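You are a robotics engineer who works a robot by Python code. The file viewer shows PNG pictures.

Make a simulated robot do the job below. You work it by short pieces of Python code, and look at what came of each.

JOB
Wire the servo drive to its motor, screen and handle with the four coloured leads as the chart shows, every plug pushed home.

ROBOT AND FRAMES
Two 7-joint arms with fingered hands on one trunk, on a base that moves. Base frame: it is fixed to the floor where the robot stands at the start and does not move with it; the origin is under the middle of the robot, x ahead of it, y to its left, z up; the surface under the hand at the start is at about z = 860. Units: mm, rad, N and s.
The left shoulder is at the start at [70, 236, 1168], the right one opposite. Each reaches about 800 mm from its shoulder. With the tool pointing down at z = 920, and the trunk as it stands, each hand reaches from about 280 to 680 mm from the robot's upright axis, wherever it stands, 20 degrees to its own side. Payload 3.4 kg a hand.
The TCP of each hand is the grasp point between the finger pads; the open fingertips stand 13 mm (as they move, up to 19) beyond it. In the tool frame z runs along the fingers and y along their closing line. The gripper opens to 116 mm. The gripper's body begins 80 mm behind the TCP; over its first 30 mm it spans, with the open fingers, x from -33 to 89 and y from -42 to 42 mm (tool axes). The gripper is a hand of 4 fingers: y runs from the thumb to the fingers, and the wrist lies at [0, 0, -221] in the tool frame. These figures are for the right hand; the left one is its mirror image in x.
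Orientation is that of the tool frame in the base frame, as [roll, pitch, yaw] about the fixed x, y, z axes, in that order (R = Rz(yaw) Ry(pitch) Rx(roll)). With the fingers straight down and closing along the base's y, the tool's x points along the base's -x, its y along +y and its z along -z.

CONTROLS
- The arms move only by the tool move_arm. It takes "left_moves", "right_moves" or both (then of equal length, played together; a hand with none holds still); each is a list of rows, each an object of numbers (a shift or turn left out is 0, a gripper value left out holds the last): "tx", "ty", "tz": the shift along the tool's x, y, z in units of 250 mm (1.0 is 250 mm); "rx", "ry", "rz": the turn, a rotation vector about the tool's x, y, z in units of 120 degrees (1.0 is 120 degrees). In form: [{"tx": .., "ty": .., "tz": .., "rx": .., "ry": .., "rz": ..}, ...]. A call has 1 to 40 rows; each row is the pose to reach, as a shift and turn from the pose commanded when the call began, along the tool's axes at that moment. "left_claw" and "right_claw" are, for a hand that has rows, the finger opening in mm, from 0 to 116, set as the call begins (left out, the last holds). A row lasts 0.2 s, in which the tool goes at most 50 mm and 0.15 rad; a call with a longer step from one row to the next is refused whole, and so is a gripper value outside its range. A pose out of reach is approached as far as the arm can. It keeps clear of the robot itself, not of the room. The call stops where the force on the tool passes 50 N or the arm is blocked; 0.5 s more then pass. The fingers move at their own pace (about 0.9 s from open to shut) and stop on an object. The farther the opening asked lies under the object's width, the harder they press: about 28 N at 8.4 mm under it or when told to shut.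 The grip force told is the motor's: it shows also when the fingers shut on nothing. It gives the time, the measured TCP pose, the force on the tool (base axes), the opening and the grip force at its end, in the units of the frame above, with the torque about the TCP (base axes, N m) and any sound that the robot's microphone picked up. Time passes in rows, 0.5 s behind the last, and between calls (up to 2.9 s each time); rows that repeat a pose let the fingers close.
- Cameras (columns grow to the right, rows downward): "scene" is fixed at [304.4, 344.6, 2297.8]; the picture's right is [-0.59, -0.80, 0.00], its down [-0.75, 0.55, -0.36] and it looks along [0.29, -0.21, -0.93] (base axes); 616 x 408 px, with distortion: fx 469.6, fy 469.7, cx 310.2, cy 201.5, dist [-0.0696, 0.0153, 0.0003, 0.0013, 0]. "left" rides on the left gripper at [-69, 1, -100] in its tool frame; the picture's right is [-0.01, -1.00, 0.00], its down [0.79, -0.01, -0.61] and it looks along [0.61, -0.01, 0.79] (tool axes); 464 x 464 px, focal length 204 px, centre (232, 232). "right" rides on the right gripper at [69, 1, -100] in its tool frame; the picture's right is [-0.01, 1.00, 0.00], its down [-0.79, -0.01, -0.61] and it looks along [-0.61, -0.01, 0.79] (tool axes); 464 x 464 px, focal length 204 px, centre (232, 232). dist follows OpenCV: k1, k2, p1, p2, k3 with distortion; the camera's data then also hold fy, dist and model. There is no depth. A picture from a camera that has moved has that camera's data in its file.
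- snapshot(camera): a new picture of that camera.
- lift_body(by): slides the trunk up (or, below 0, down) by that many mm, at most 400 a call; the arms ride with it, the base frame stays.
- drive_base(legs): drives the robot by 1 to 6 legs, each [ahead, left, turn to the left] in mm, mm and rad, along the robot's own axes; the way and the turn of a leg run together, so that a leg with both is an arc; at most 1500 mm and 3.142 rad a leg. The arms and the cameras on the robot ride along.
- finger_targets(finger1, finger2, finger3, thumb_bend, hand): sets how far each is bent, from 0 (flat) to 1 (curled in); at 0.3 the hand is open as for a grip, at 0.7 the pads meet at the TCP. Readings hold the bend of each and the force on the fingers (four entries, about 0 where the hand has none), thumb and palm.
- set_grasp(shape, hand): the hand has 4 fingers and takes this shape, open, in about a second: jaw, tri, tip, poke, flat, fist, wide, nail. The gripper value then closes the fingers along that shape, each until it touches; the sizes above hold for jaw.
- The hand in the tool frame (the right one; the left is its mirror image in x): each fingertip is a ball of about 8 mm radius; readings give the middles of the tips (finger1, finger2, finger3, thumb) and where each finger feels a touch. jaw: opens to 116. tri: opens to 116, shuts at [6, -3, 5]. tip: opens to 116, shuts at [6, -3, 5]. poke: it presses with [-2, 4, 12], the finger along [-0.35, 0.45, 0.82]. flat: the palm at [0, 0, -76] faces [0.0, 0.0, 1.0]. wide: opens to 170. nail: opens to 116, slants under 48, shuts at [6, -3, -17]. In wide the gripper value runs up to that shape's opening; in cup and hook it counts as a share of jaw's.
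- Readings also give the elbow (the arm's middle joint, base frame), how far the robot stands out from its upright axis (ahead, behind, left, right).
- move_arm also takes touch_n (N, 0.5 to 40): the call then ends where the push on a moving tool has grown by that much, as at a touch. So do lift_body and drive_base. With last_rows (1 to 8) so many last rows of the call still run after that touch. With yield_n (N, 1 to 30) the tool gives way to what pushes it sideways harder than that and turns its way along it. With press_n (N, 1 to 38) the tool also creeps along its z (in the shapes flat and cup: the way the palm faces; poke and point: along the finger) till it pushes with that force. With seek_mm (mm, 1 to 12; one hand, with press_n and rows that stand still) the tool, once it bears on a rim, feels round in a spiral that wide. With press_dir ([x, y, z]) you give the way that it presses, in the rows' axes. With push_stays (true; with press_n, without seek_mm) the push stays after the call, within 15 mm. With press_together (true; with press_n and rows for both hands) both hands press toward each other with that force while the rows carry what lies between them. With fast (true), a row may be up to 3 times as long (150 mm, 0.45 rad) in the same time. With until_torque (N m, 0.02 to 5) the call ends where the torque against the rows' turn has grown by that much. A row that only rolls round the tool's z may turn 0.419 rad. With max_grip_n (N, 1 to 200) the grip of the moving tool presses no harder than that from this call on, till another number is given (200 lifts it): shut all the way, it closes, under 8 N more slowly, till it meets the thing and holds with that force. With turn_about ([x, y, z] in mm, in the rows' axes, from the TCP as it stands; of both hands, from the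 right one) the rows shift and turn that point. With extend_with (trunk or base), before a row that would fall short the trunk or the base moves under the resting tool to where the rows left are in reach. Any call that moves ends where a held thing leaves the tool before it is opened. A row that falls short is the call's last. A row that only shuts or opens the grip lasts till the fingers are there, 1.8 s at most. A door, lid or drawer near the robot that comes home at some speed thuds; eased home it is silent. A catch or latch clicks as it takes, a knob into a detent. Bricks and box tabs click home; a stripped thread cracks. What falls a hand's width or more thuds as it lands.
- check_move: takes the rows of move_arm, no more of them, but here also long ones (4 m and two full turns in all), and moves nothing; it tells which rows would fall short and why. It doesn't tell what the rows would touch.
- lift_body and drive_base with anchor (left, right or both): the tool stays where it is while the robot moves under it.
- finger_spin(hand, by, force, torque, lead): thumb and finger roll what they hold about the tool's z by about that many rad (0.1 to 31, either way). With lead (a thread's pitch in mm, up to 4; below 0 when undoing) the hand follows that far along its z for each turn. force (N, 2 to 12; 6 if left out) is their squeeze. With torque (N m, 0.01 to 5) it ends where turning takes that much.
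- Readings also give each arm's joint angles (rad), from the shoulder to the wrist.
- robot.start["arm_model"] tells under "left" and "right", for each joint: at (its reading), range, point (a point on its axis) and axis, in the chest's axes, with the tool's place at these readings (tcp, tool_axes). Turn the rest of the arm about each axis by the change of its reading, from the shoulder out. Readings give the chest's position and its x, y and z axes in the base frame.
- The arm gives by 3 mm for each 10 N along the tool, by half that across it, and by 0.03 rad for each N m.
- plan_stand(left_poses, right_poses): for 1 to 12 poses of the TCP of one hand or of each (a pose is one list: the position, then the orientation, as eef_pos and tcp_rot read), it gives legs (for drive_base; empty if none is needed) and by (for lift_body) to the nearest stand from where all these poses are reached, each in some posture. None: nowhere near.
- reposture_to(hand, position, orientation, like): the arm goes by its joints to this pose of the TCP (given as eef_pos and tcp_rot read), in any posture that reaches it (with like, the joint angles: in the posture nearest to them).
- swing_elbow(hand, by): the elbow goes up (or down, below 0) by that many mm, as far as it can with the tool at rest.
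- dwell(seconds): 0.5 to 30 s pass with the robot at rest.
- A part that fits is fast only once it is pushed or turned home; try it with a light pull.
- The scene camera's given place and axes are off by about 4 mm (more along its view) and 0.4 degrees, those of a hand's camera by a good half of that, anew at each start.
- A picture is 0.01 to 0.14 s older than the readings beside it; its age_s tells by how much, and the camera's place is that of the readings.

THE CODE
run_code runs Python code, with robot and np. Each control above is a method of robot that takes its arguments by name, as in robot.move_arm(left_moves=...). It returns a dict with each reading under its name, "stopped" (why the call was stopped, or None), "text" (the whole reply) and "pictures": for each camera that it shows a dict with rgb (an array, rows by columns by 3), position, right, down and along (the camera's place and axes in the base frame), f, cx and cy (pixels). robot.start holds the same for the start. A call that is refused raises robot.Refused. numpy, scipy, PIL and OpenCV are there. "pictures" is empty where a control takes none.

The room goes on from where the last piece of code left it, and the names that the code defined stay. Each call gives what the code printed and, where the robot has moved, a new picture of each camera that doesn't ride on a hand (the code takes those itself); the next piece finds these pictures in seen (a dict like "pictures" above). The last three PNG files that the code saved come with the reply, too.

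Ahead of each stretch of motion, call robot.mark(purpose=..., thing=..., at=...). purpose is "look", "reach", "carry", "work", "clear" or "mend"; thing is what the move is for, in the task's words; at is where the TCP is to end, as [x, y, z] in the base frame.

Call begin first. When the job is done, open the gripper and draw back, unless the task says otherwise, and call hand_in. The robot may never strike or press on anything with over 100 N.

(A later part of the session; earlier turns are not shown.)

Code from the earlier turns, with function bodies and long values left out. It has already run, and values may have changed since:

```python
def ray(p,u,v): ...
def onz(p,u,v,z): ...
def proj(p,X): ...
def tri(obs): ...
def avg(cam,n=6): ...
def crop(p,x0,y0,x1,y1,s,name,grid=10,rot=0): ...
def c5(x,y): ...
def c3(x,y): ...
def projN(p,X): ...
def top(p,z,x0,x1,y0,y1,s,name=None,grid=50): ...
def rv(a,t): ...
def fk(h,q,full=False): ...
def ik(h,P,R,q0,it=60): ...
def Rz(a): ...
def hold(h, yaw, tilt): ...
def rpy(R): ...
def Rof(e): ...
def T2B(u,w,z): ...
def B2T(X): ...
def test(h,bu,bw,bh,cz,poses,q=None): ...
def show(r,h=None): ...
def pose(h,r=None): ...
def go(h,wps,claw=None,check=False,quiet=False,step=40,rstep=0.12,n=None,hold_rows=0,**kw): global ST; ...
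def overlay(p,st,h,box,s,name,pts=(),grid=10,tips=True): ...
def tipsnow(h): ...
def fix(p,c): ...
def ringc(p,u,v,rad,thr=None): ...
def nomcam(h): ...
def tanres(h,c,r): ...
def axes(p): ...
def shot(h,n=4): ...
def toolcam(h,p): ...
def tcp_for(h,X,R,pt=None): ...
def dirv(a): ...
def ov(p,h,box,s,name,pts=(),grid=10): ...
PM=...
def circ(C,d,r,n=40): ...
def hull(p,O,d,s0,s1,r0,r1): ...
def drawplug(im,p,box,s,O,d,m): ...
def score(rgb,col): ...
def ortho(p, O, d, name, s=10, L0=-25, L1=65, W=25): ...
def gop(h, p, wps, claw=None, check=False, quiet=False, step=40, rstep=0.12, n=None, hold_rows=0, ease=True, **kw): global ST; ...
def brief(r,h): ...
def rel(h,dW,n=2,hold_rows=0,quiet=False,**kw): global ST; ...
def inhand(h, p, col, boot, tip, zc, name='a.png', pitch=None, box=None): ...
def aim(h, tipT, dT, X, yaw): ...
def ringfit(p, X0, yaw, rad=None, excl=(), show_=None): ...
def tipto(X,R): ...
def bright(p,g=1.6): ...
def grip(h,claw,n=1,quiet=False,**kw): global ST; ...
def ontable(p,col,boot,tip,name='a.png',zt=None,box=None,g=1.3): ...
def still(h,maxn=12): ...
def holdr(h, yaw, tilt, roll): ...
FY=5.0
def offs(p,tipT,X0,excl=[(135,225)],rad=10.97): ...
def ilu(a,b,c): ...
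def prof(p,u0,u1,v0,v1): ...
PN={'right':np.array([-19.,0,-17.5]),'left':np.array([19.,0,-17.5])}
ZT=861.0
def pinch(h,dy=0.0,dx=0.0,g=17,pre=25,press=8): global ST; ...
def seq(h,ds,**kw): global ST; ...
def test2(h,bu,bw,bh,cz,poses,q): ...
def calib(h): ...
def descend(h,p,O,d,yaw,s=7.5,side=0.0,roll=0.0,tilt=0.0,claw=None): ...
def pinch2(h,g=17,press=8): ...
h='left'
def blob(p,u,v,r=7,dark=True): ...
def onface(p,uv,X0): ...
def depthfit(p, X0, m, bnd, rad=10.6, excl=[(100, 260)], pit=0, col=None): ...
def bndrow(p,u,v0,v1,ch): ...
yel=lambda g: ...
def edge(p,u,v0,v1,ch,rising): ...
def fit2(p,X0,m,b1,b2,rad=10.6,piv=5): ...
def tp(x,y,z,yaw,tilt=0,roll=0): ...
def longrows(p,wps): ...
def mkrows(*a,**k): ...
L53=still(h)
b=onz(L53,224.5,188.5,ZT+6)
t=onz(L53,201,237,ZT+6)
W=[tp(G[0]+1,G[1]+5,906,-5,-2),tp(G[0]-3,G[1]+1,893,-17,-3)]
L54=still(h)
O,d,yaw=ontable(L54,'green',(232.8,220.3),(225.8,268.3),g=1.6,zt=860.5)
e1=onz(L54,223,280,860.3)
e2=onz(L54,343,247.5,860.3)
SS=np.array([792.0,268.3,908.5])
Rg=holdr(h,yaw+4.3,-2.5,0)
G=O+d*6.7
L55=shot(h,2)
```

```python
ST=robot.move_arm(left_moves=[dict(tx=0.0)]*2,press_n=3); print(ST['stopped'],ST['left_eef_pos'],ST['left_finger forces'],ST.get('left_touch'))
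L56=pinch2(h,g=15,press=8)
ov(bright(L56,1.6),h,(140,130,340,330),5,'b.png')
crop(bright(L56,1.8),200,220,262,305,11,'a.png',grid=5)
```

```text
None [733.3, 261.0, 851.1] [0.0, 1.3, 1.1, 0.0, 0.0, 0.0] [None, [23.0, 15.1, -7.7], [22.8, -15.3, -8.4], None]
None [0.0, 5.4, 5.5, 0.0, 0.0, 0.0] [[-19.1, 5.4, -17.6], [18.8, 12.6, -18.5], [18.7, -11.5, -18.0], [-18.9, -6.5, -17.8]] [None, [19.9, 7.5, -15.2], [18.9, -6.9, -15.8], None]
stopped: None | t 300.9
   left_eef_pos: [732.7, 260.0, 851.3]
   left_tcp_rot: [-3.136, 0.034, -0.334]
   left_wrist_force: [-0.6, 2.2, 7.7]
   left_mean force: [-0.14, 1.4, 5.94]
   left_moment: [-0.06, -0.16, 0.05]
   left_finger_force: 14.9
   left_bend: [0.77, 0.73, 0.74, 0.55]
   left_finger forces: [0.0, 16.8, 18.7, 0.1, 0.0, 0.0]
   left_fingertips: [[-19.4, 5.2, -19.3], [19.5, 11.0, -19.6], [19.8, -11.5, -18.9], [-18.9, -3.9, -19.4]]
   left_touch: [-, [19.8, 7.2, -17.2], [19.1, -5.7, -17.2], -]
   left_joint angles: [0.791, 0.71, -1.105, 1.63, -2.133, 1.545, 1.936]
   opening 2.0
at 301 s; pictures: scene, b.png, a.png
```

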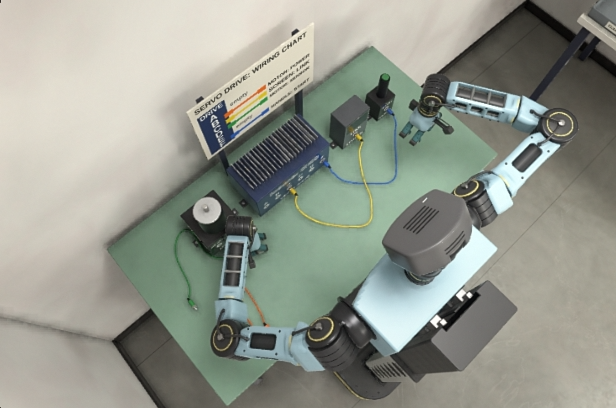

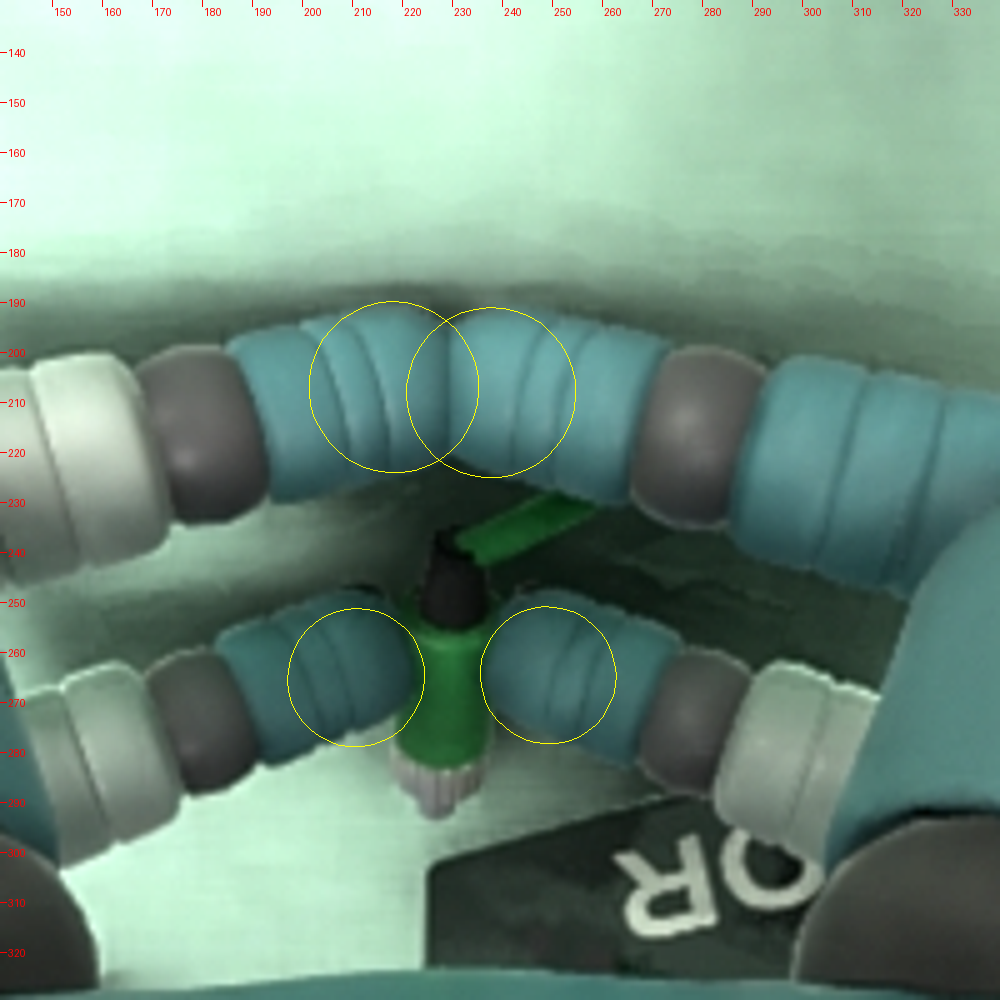

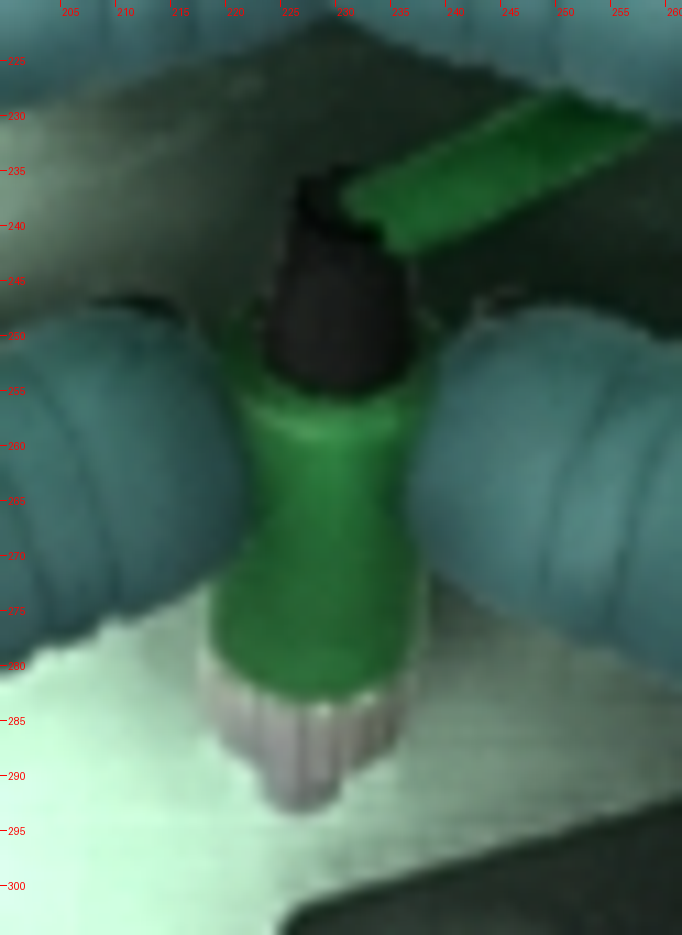

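```python
nT=L56['R'].T@[0,0,-1.]; pt=np.degrees(np.arctan2(nT[0],nT[2])); print(pt)
tipT,dT=inhand(h,bright(L56),'green',(230.6,238.2),(226.7,291.3),-15.3,pitch=pt+0.5,box=(200,220,262,305),name='t.png')
P1,R1=aim(h,tipT,dT,SS-dirv(FY)*7.5+[0,0,4.0],FY); print(P1,rpy(R1))
P0,R0=L56['P'],L56['R']
W=[(P0+[-1,0,10],R0),(P0+[-5,0,30],holdr(h,-8,-2.3,0)),(P1+[-4,0,-2],R1),(P1,R1)]
robot.mark(purpose='carry',thing='green lead, first plug to motor socket SENSOR',at=[float(x) for x in P1])
gop(h,L56,W,step=9,hold_rows=1)
L57=still(h)
crop(bright(L57,1.8),200,225,262,328,10,'a.png',grid=5)
```

```text
2.1080568755218323
pitch by length 2.5 len 45.5 tip [ 48.7    2.04 -16.65] dir [ 1.    0.06 -0.04] pinch from body rear 6.1
[735.34 262.54 898.08] [3.14 0.05 0.14]
stopped: None | t 303.5
   left_eef_pos: [735.6, 263.9, 894.8]
   left_tcp_rot: [-3.141, 0.055, 0.135]
   left_wrist_force: [-0.1, -0.5, 0.0]
   left_moment: [-0.02, 0.03, 0.01]
   left_finger_force: 15.2
   left_bend: [0.77, 0.73, 0.73, 0.55]
   left_finger forces: [0.0, 12.4, 12.5, 0.1, 0.0, 0.0]
   left_fingertips: [[-19.4, 5.2, -19.3], [18.5, 9.8, -17.9], [18.9, -11.1, -17.7], [-18.9, -3.9, -19.4]]
   left_touch: [-, [18.8, 5.6, -17.1], [18.1, -6.6, -16.8], -]
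   left_joint angles: [0.803, 0.721, -0.991, 1.682, -2.077, 1.674, 2.389]
still after 1 2.8646088
at 303 s; pictures: scene, t.png, a.png
```

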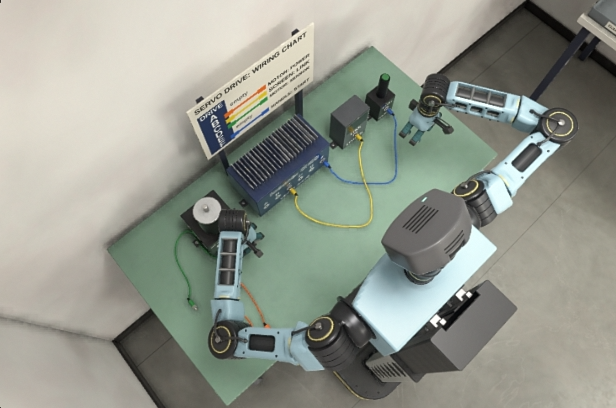

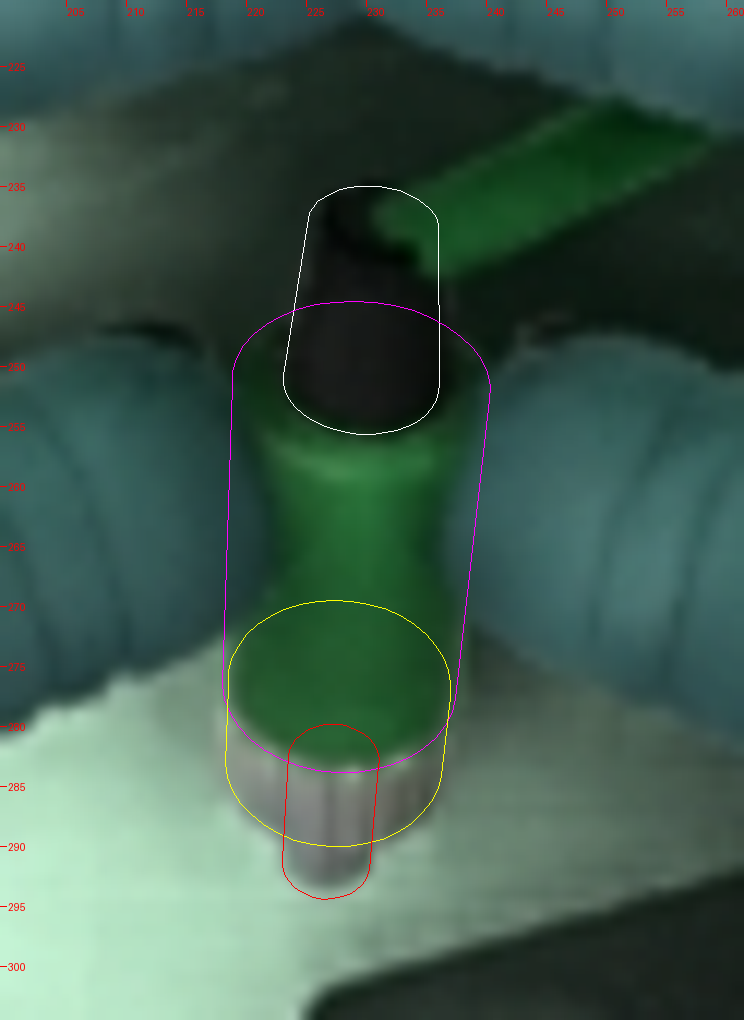

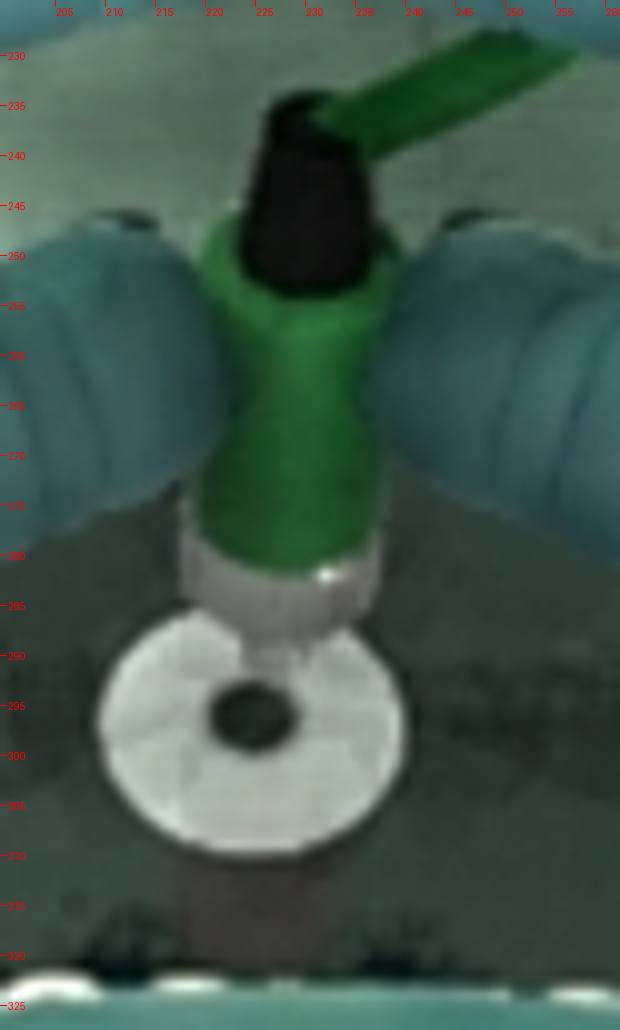

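```python
tipT,dT=inhand(h,bright(L57,2),'green',(230.3,236.8),(226.8,290.8),-14.6,pitch=3.0,box=(200,220,262,305),name='t.png')
X,o=offs(L57,tipT,SS,excl=[(120,240)],rad=10.8)
robot.mark(purpose='work',thing='green plug, push home in motor socket SENSOR',at=[float(x) for x in L57['P']+ilu(15,-o[1],-o[2])])
seq(h,[ilu(f*(-o[0]-1.6),-o[1]*min(1,1.6*f),-o[2]*min(1,1.6*f)) for f in (.3,.6,.85,1,1)],touch_n=2.5)
L58=still(h)
X,o=offs(L58,tipT,X,excl=[(120,240)],rad=10.8)
crop(bright(L58,1.8),200,225,262,328,10,'a.png',grid=5)
```

```text
pitch by length 3.4 len 45.9 tip [ 48.81   1.98 -16.16] dir [ 1.    0.05 -0.05] pinch from body rear 6.4
ring [791.56 269.91 908.03] n 47 rms 0.06 | tip: in, left, up [-6.99  1.17  0.66]
stopped: None | t 304.7
   left_eef_pos: [741.7, 262.9, 895.7]
   left_tcp_rot: [-3.141, 0.055, 0.135]
   left_wrist_force: [0.3, -0.2, 0.6]
   left_moment: [-0.01, -0.01, -0.03]
   left_finger_force: 15.4
   left_bend: [0.77, 0.73, 0.73, 0.55]
   left_finger forces: [0.0, 12.4, 12.4, 0.0, 0.0, 0.0]
   left_fingertips: [[-19.4, 5.2, -19.3], [18.5, 9.8, -17.9], [18.9, -11.1, -17.7], [-18.9, -3.9, -19.4]]
   left_touch: [-, [19.2, 6.6, -17.0], [17.7, -5.5, -17.3], -]
   left_joint angles: [0.813, 0.703, -0.995, 1.655, -2.08, 1.674, 2.381]
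still after 1 11.275894
ring [792.6  268.52 907.69] n 47 rms 0.06 | tip: in, left, up [-2.21 -0.63  0.08]
at 305 s; pictures: scene, t.png, a.png
```

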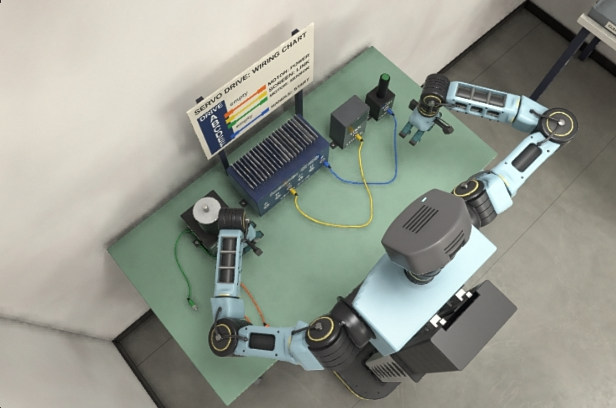

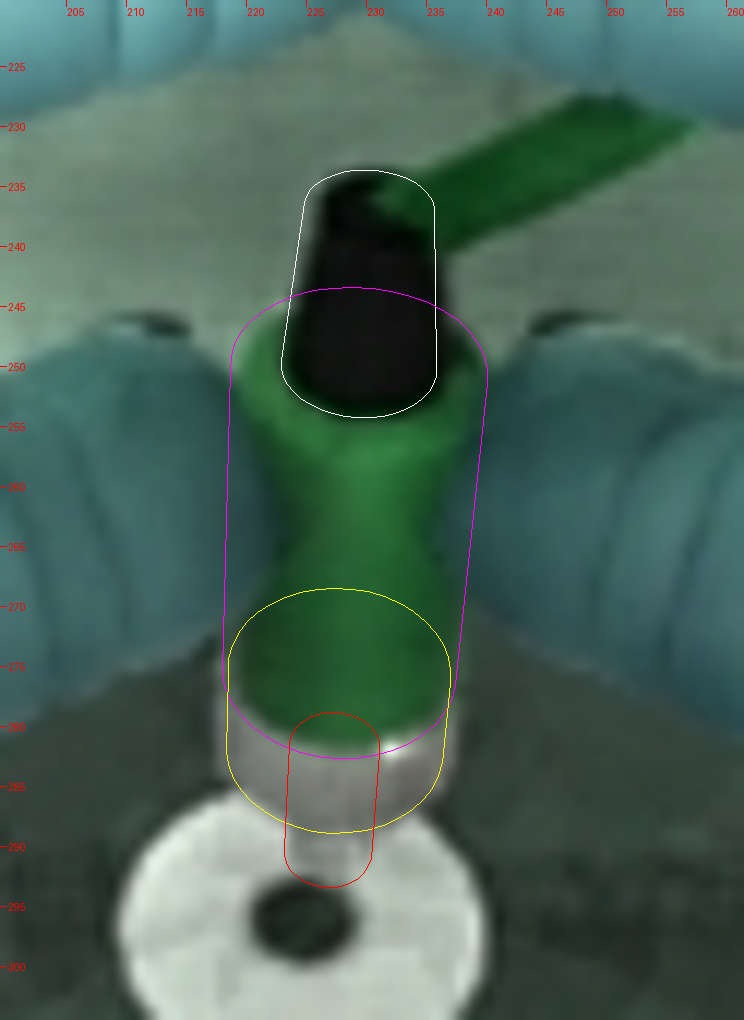

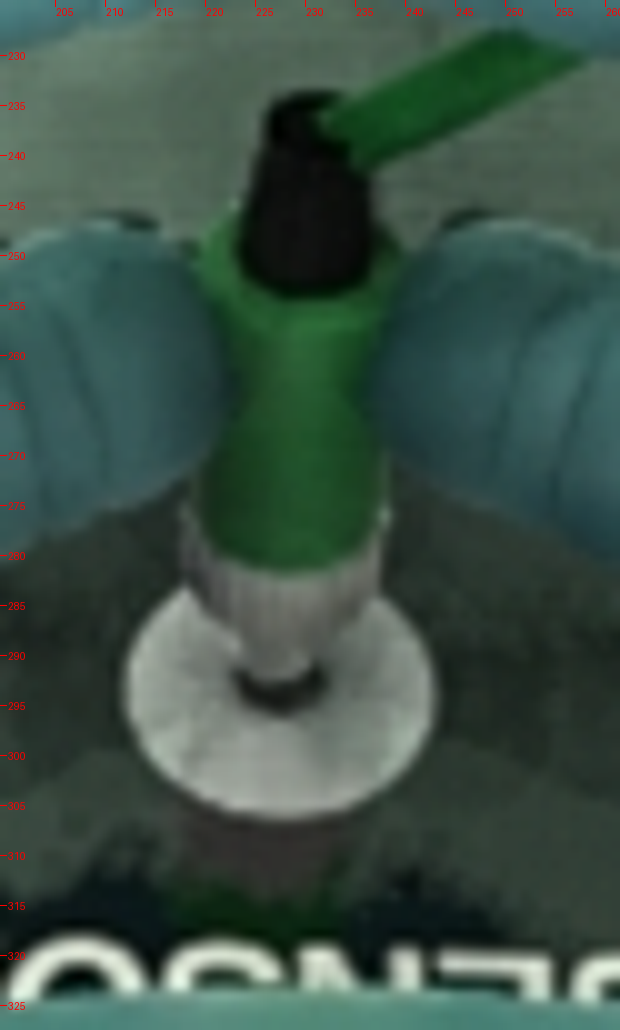

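```python
seq(h,[ilu(a,0.4,-0.07*a) for a in (1,2,3,4,5,6,7,7)],touch_n=8)
L59=shot(h,2)
X,o=offs(L59,tipT,X,excl=[(110,250)],rad=10.8)
crop(bright(L59,1.8),200,225,262,328,10,'a.png',grid=5)
```

```text
stopped: None | t 306.4
   left_eef_pos: [746.2, 262.7, 896.0]
   left_tcp_rot: [3.142, 0.05, 0.138]
   left_wrist_force: [-6.1, -0.5, -0.4]
   left_moment: [0.02, -0.14, 0.0]
   left_finger_force: 14.8
   left_bend: [0.77, 0.73, 0.73, 0.55]
   left_finger forces: [0.1, 12.6, 12.8, 0.0, 0.0, 0.0]
   left_fingertips: [[-19.4, 5.2, -19.3], [18.5, 9.8, -17.9], [18.9, -11.1, -17.7], [-18.9, -3.9, -19.4]]
   left_touch: [-, [19.0, 6.0, -16.9], [18.6, -6.2, -16.9], -]
   left_joint angles: [0.824, 0.689, -0.997, 1.625, -2.084, 1.669, 2.367]
ring [791.63 267.97 908.9 ] n 43 rms 0.09 | tip: in, left, up [ 2.73 -0.16 -0.19]
at 306 s; pictures: scene, a.png
```

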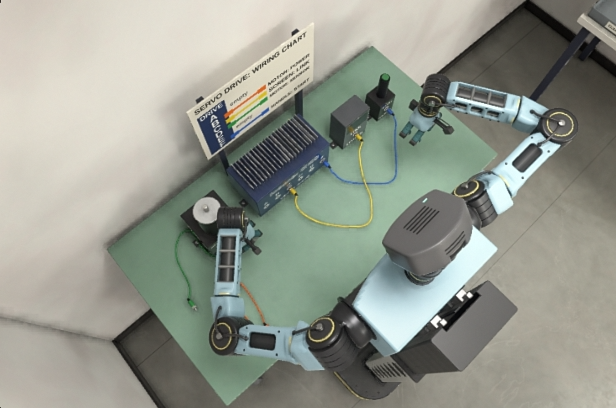

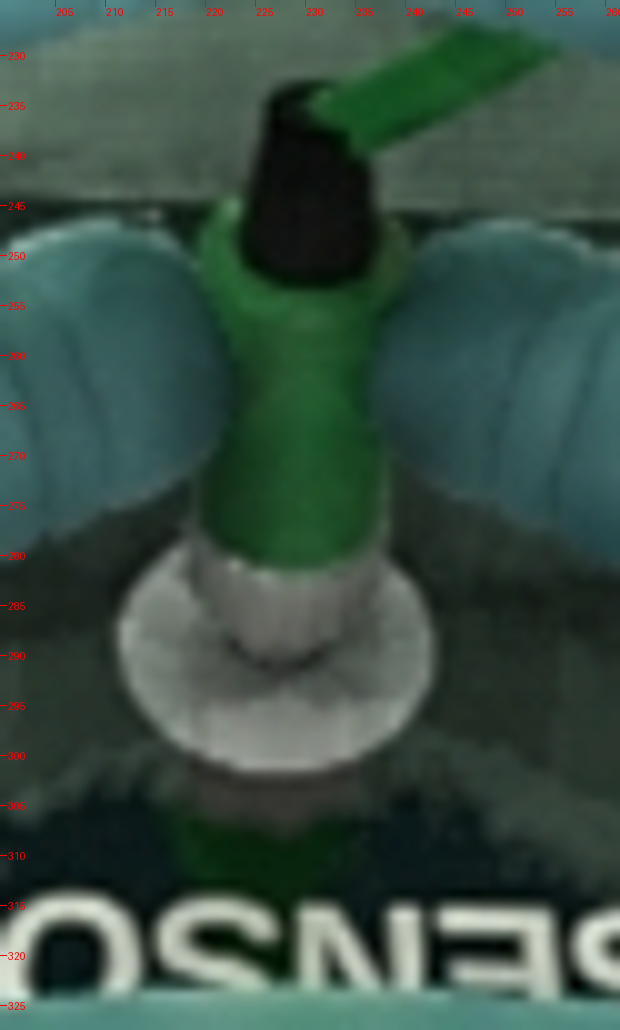

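```python
seq(h,[ilu(a,0,-0.15*a) for a in (1,2,3,4,5,5)],touch_n=8)
L60=shot(h,2)
X,o=offs(L60,tipT,X,excl=[(105,255)],rad=10.8)
crop(bright(L60,1.8),200,225,262,328,10,'a.png',grid=5)
```

```text
stopped: None | t 308.0
   left_eef_pos: [749.7, 263.1, 894.1]
   left_tcp_rot: [3.139, 0.048, 0.137]
   left_wrist_force: [-12.3, -0.8, 0.7]
   left_moment: [-0.01, -0.22, 0.0]
   left_finger_force: 15.2
   left_bend: [0.77, 0.73, 0.73, 0.55]
   left_finger forces: [0.0, 12.9, 13.2, 0.0, 0.1, 0.0]
   left_fingertips: [[-19.4, 5.2, -19.3], [18.5, 9.8, -17.9], [18.9, -11.1, -17.7], [-18.9, -3.9, -19.4]]
   left_touch: [-, [19.4, 6.0, -17.4], [18.3, -5.9, -17.1], -]
   left_joint angles: [0.829, 0.679, -0.998, 1.604, -2.086, 1.665, 2.356]
ring [793.32 268.78 907.82] n 38 rms 0.08 | tip: in, left, up [ 4.63 -0.74 -0.22]
at 308 s; pictures: scene, a.png
```

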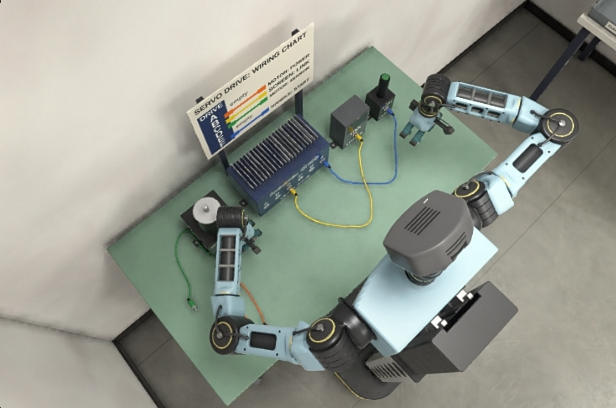

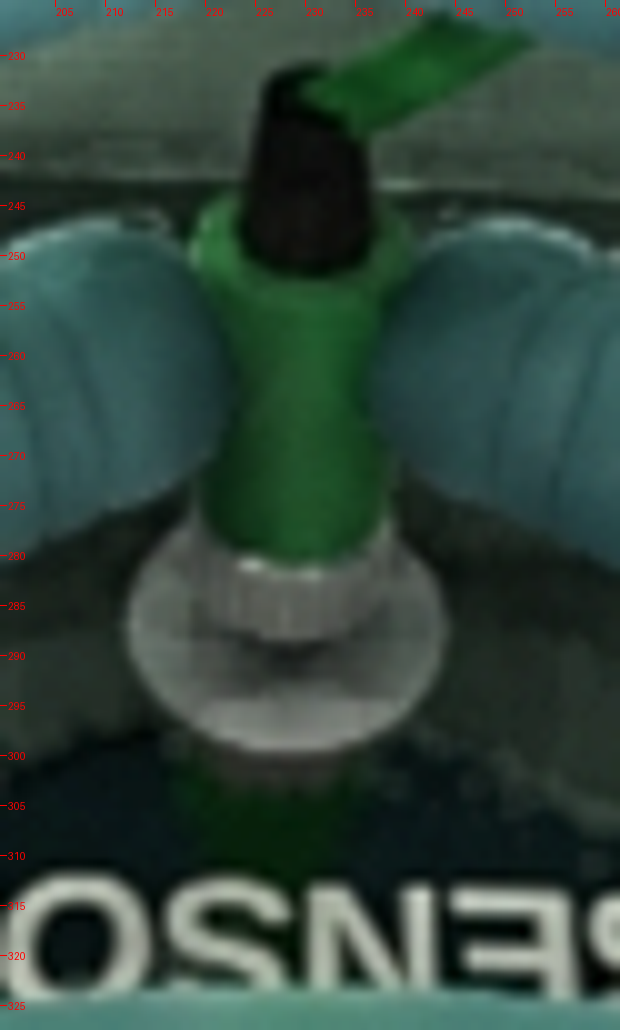

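```python
seq(h,[ilu(a,0.05*a,-0.15*a) for a in (0.5,1.5,2.5,3.5,4.5,4.5)],touch_n=7,max_grip_n=20)
L61=shot(h,2)
X,o=offs(L61,tipT,X,excl=[(100,260)],rad=10.8)
crop(bright(L61,1.8),200,220,262,323,10,'a.png',grid=5)
```

```text
stopped: None | t 309.4
   left_eef_pos: [753.1, 263.7, 894.5]
   left_tcp_rot: [3.141, 0.048, 0.136]
   left_wrist_force: [-12.9, -2.1, 1.6]
   left_moment: [0.05, -0.26, -0.03]
   left_finger_force: 19.9
   left_bend: [0.77, 0.74, 0.73, 0.55]
   left_finger forces: [0.1, 17.7, 16.8, 0.0, 0.0, 0.0]
   left_fingertips: [[-18.9, 5.1, -20.2], [18.5, 9.8, -17.9], [18.9, -11.1, -17.7], [-18.6, -5.5, -20.7]]
   left_touch: [-, [18.7, 6.7, -16.5], [18.3, -6.1, -17.1], -]
   left_joint angles: [0.838, 0.67, -1.0, 1.583, -2.087, 1.663, 2.344]
   heard: snap
ring [792.89 269.19 907.91] n 28 rms 0.14 | tip: in, left, up [ 7.57 -0.45  0.73]
at 309 s; pictures: scene, a.png
```

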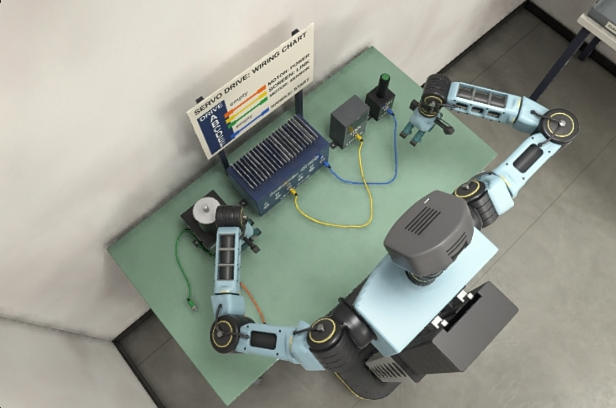

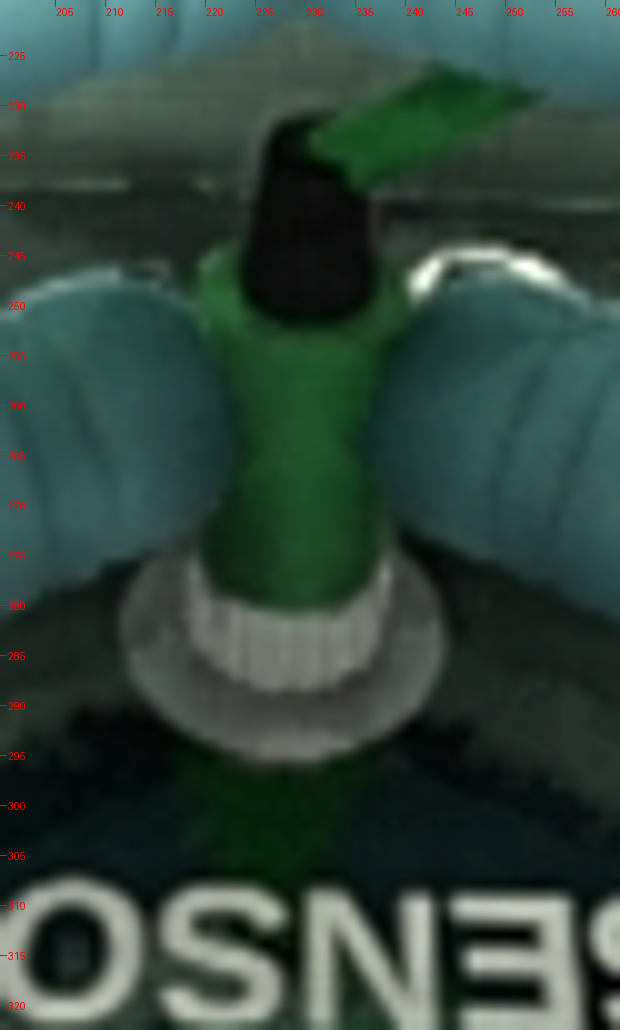

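```python
seq(h,[ilu(a,-0.1*a,-0.15*a) for a in (1,2,2)],touch_n=6)
L62=shot(h,3)
X,o=offs(L62,tipT,X,excl=[(100,260)],rad=10.8)
crop(bright(L62,1.8),200,220,262,323,10,'a.png',grid=5)
grn=lambda g:(g[:,1]-g[:,0])/(g[:,1]+1)
mg=PM['green']
for p in (L61,L62):
    b1=bndrow(p,228,274,287,grn); b2=edge(p,229,248,257,lambda g:g[:,1],True); print(b1,b2,fit2(p,SS,mg,b1,b2,rad=10.8))
```

```text
stopped: None | t 310.2
   left_eef_pos: [753.6, 263.4, 894.4]
   left_tcp_rot: [3.141, 0.046, 0.136]
   left_wrist_force: [-17.2, -1.2, 4.0]
   left_moment: [0.04, -0.33, 0.01]
   left_finger_force: 20.0
   left_bend: [0.77, 0.74, 0.73, 0.55]
   left_finger forces: [0.0, 17.6, 18.1, 0.1, 0.0, 0.0]
   left_fingertips: [[-18.9, 5.1, -20.2], [18.5, 9.8, -17.9], [18.9, -11.1, -17.7], [-18.6, -5.5, -20.7]]
   left_touch: [-, [18.7, 6.4, -18.4], [18.2, -5.1, -17.0], -]
   left_joint angles: [0.84, 0.665, -1.002, 1.578, -2.089, 1.663, 2.344]
ring [793.06 269.05 907.74] n 31 rms 0.08 | tip: in, left, up [ 7.84 -0.58  0.91]
280.4899812334079 252.5188679245283 (np.float64(3.69), np.float64(-2.3), 28)
279.9773702312126 252.49468085106383 (np.float64(4.48), np.float64(-4.0), 31)
at 310 s; pictures: scene, a.png
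```

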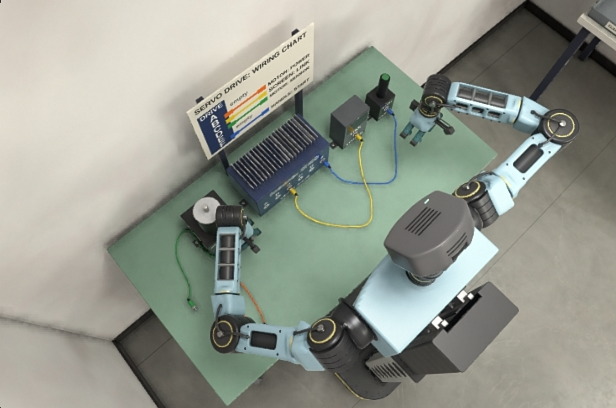

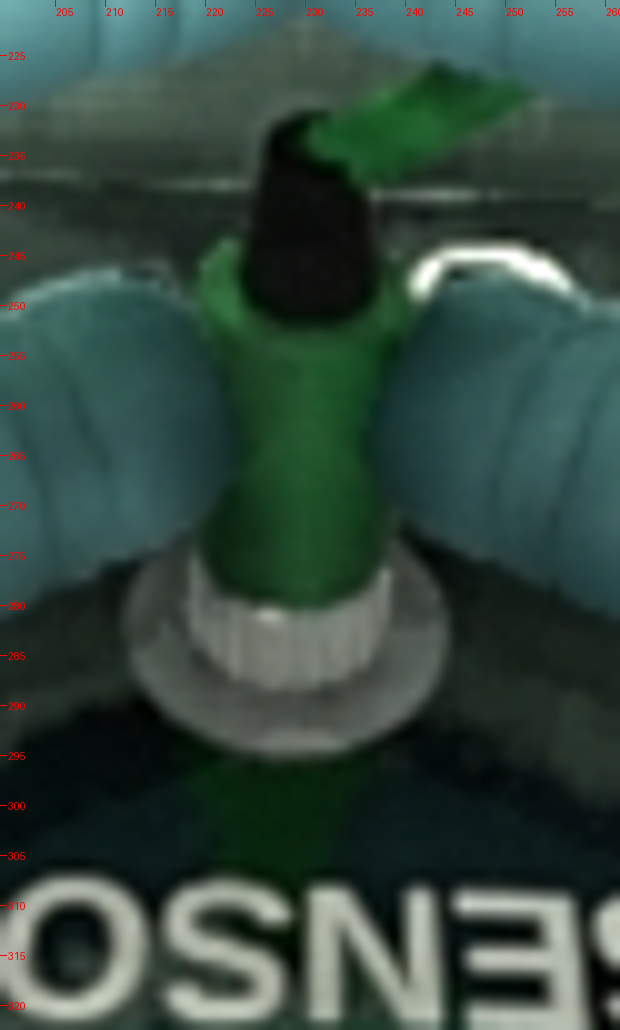

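```python
seq(h,[ilu(a,0,0.08*-a) for a in (-3,-6,-8,-9.2,-9.2,-9.2)])
robot.mark(purpose='clear',thing='green plug in motor socket SENSOR',at=[float(x) for x in ST['left_eef_pos']])
grip(h,24,max_grip_n=200)
L63=still(h); L63=shot(h,5)
X,r_,n_,e_=ringfit(L63,X,FY,rad=10.8,excl=[(115,245)]); print(X,n_,e_)
box=(200,220,262,310); im=crop(bright(L63,1.9),*box,11,'a.png',grid=5)
drawplug(im,L63,box,11,X-dirv(FY)*(mg['L']+mg['Lc']),dirv(FY),mg); im.save('a.png')
crop(bright(L63,1.2),0,0,464,464,2,'b.png',grid=20)
s=avg('scene',8); top(s,ZT+5,400,1050,100,620,2,'c.png',grid=50)
```

```text
stopped: None | t 311.6
   left_eef_pos: [752.2, 263.4, 895.7]
   left_tcp_rot: [-3.142, 0.053, 0.138]
   left_wrist_force: [1.4, 0.4, 1.1]
   left_mean force: [0.35, 0.5, 1.96]
   left_moment: [-0.03, 0.02, 0.01]
   left_finger_force: 20.2
   left_bend: [0.77, 0.74, 0.73, 0.55]
   left_finger forces: [0.1, 17.0, 16.8, 0.0, 0.0, 0.1]
   left_fingertips: [[-18.9, 5.1, -20.2], [18.5, 9.8, -17.9], [18.9, -11.1, -17.7], [-18.6, -5.5, -20.7]]
   left_touch: [-, [18.6, 6.3, -16.8], [17.7, -6.0, -17.1], -]
   left_joint angles: [0.833, 0.681, -0.997, 1.607, -2.084, 1.669, 2.358]
stopped: None | t 312.8
   left_eef_pos: [750.7, 263.8, 894.9]
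   left_tcp_rot: [3.141, 0.054, 0.138]
   left_wrist_force: [-0.5, -0.5, 0.2]
   left_mean force: [0.67, -0.25, 0.43]
   left_moment: [0.02, -0.01, 0.02]
   left_finger_force: 0.1
   left_bend: [0.67, 0.66, 0.66, 0.48]
   left_finger forces: [0.0, 0.0, 0.1, 0.0, 0.0, 0.0]
   left_fingertips: [[-19.0, 20.3, -17.7], [19.1, 20.8, -17.4], [19.1, -21.1, -16.7], [-19.1, -19.7, -16.8]]
   left_joint angles: [0.831, 0.682, -0.997, 1.607, -2.084, 1.669, 2.356]
   opening 24.4
still after 2 13.537445
[790.7  268.62 908.79] 45 0.09
at 313 s; pictures: scene, a.png, b.png, c.png
```

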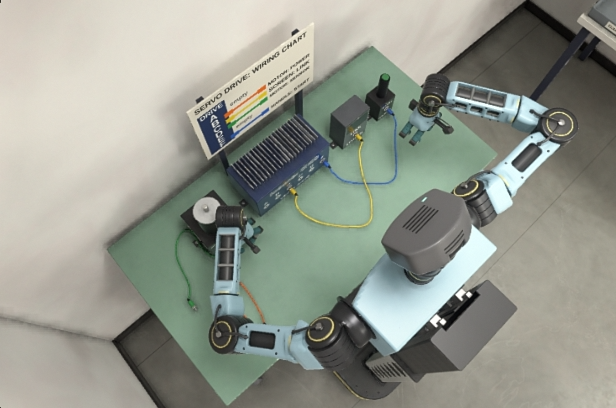

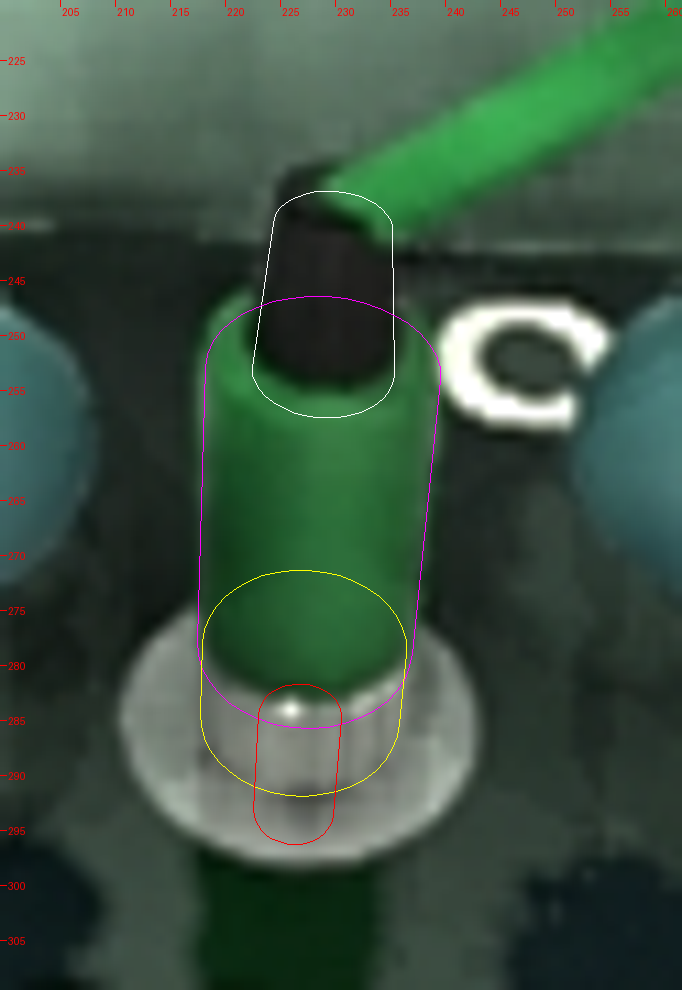

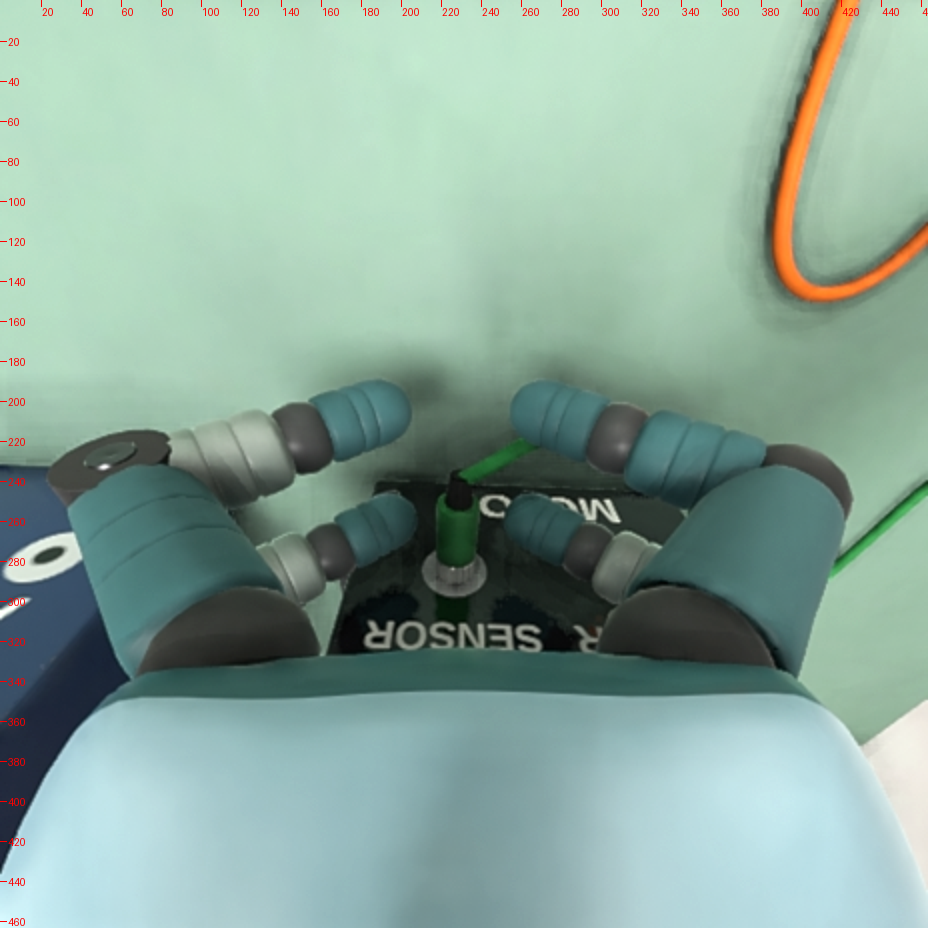

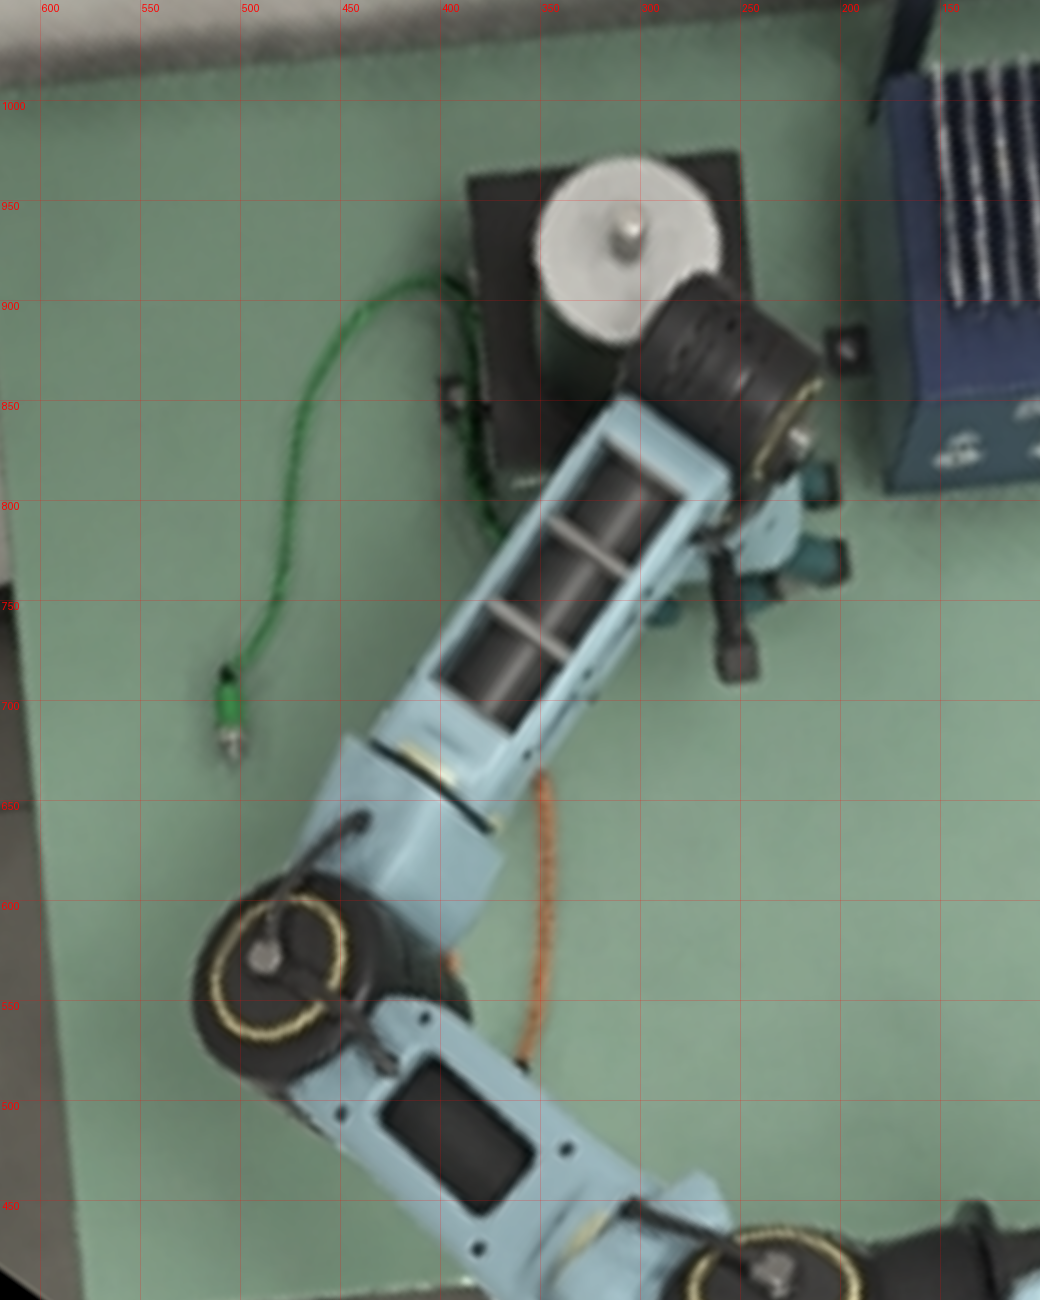

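```python
P0,R0=L63['P'],L63['R']
W=[(P0+ilu(-4,0,26),R0),tp(735,285,950,-10,-2),tp(695,370,950,-80,-2),tp(690,460,925,-145,-3),tp(698,496,898,-177,-3)]
r=gop(h,L63,W,check=True,step=25,rstep=0.125)
if 'every row' in r['text']:
    robot.mark(purpose='reach',thing='green lead, second plug',at=[float(x) for x in W[-1][0]])
    gop(h,L63,W,step=25,rstep=0.125,hold_rows=1,claw=20)
    L64=still(h)
    crop(bright(L64,1.3),0,0,464,464,2,'a.png',grid=20)
    ov(bright(L64,1.5),h,(140,130,340,330),5,'b.png')
```

```text
29 every row is in reach
stopped: None | t 319.1
   left_eef_pos: [719.3, 496.0, 881.0]
   left_tcp_rot: [3.14, 0.055, -3.092]
   left_wrist_force: [-0.4, -0.1, 0.5]
   left_moment: [0.0, 0.07, -0.01]
   left_finger_force: 0.0
   left_bend: [0.68, 0.69, 0.69, 0.48]
   left_finger forces: [0.0, 0.0, 0.0, 0.0, 0.0, 0.1]
   left_fingertips: [[-19.7, 18.4, -16.9], [18.3, 18.3, -17.9], [18.9, -18.0, -16.4], [-19.0, -17.4, -16.8]]
   left_joint angles: [0.799, 1.211, -1.058, 1.508, -1.826, 1.279, -1.358]
still after 2 4.4556885
at 319 s; pictures: scene, a.png, b.png
```

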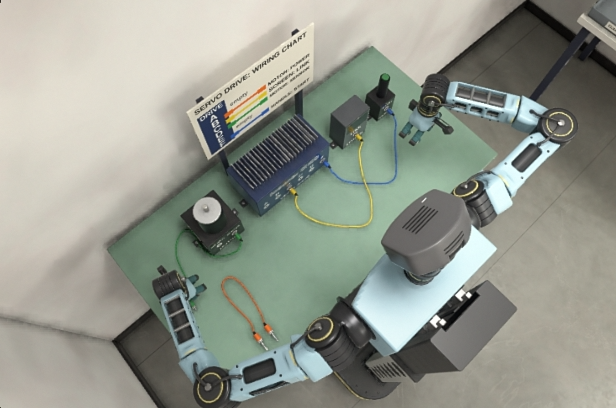

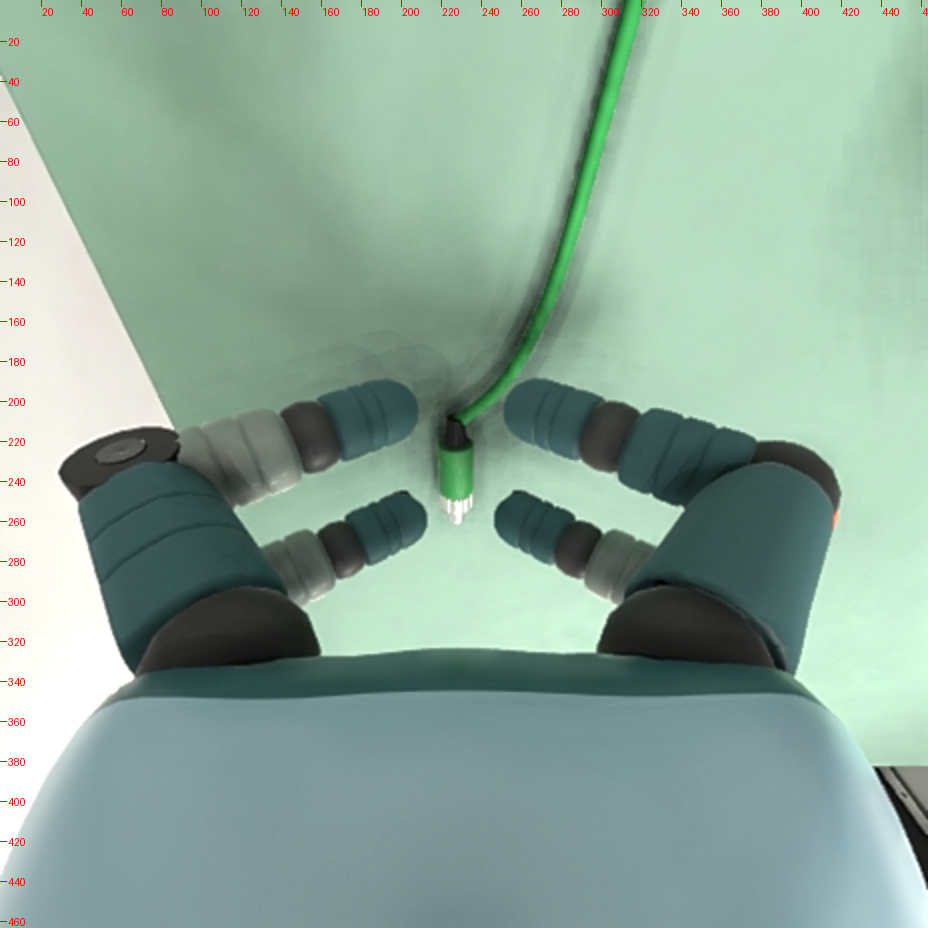

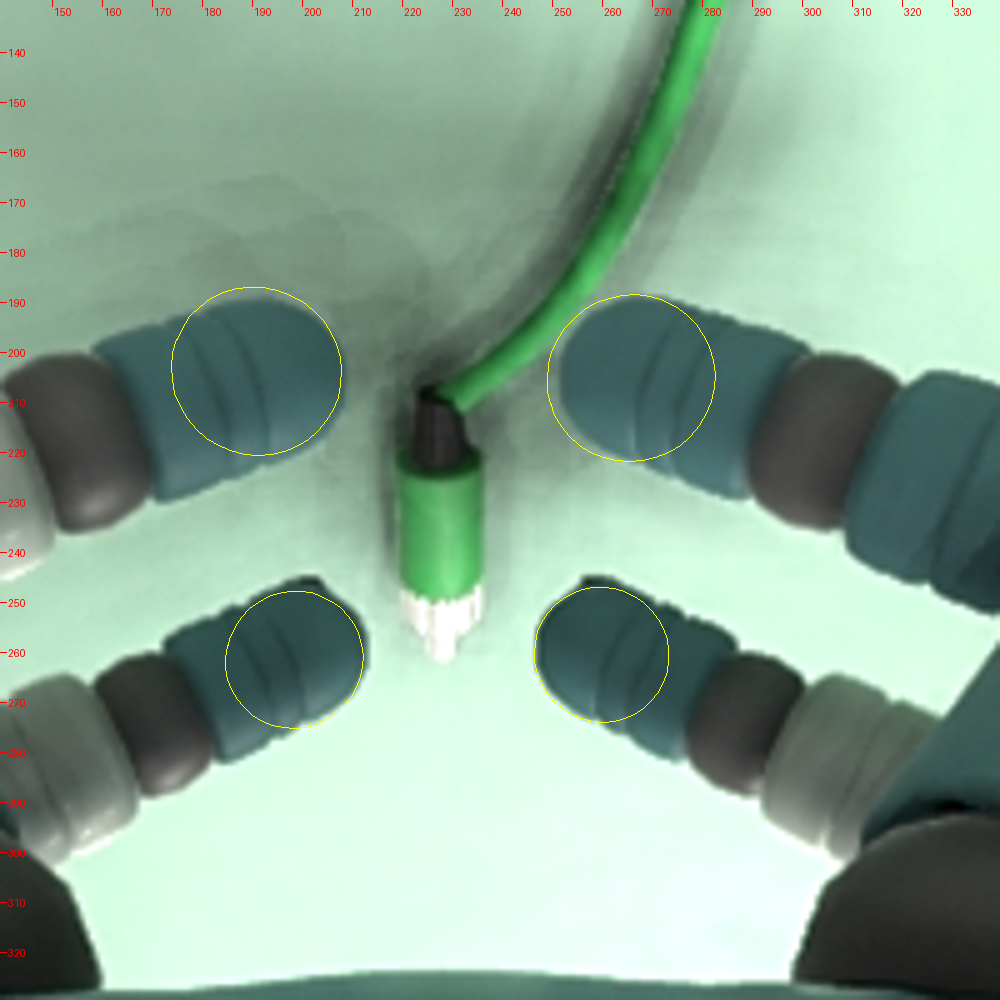

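```python
O,d,yaw=ontable(L64,'green',(226.1,208.7),(228,260),g=1.3,zt=860.5)
G=O+d*7
for px in [(236,205),(246,196),(255,186),(262,174),(268,160),(274,143)]:
    X=onz(L64,*px,ZT+2.3); print(px,X, ((X-G)@d).round(1), ((X-G)@dirv(yaw+90)).round(1))
```

```text
rear [709.82 498.94 866.8 ] yaw -175.9 len 46.3 model 45.60000000000001
(236, 205) [720.79 492.95 863.3 ] -17.5 6.8
(246, 196) [727.83 486.71 863.3 ] -24.1 13.5
(255, 186) [735.14 481.52 863.3 ] -31.0 19.2
(262, 174) [743.25 478.06 863.3 ] -38.8 23.2
(268, 160) [751.97 475.62 863.3 ] -47.4 26.3
(274, 143) [761.68 473.63 863.3 ] -56.9 29.0
at 319 s; pictures: a.png
```

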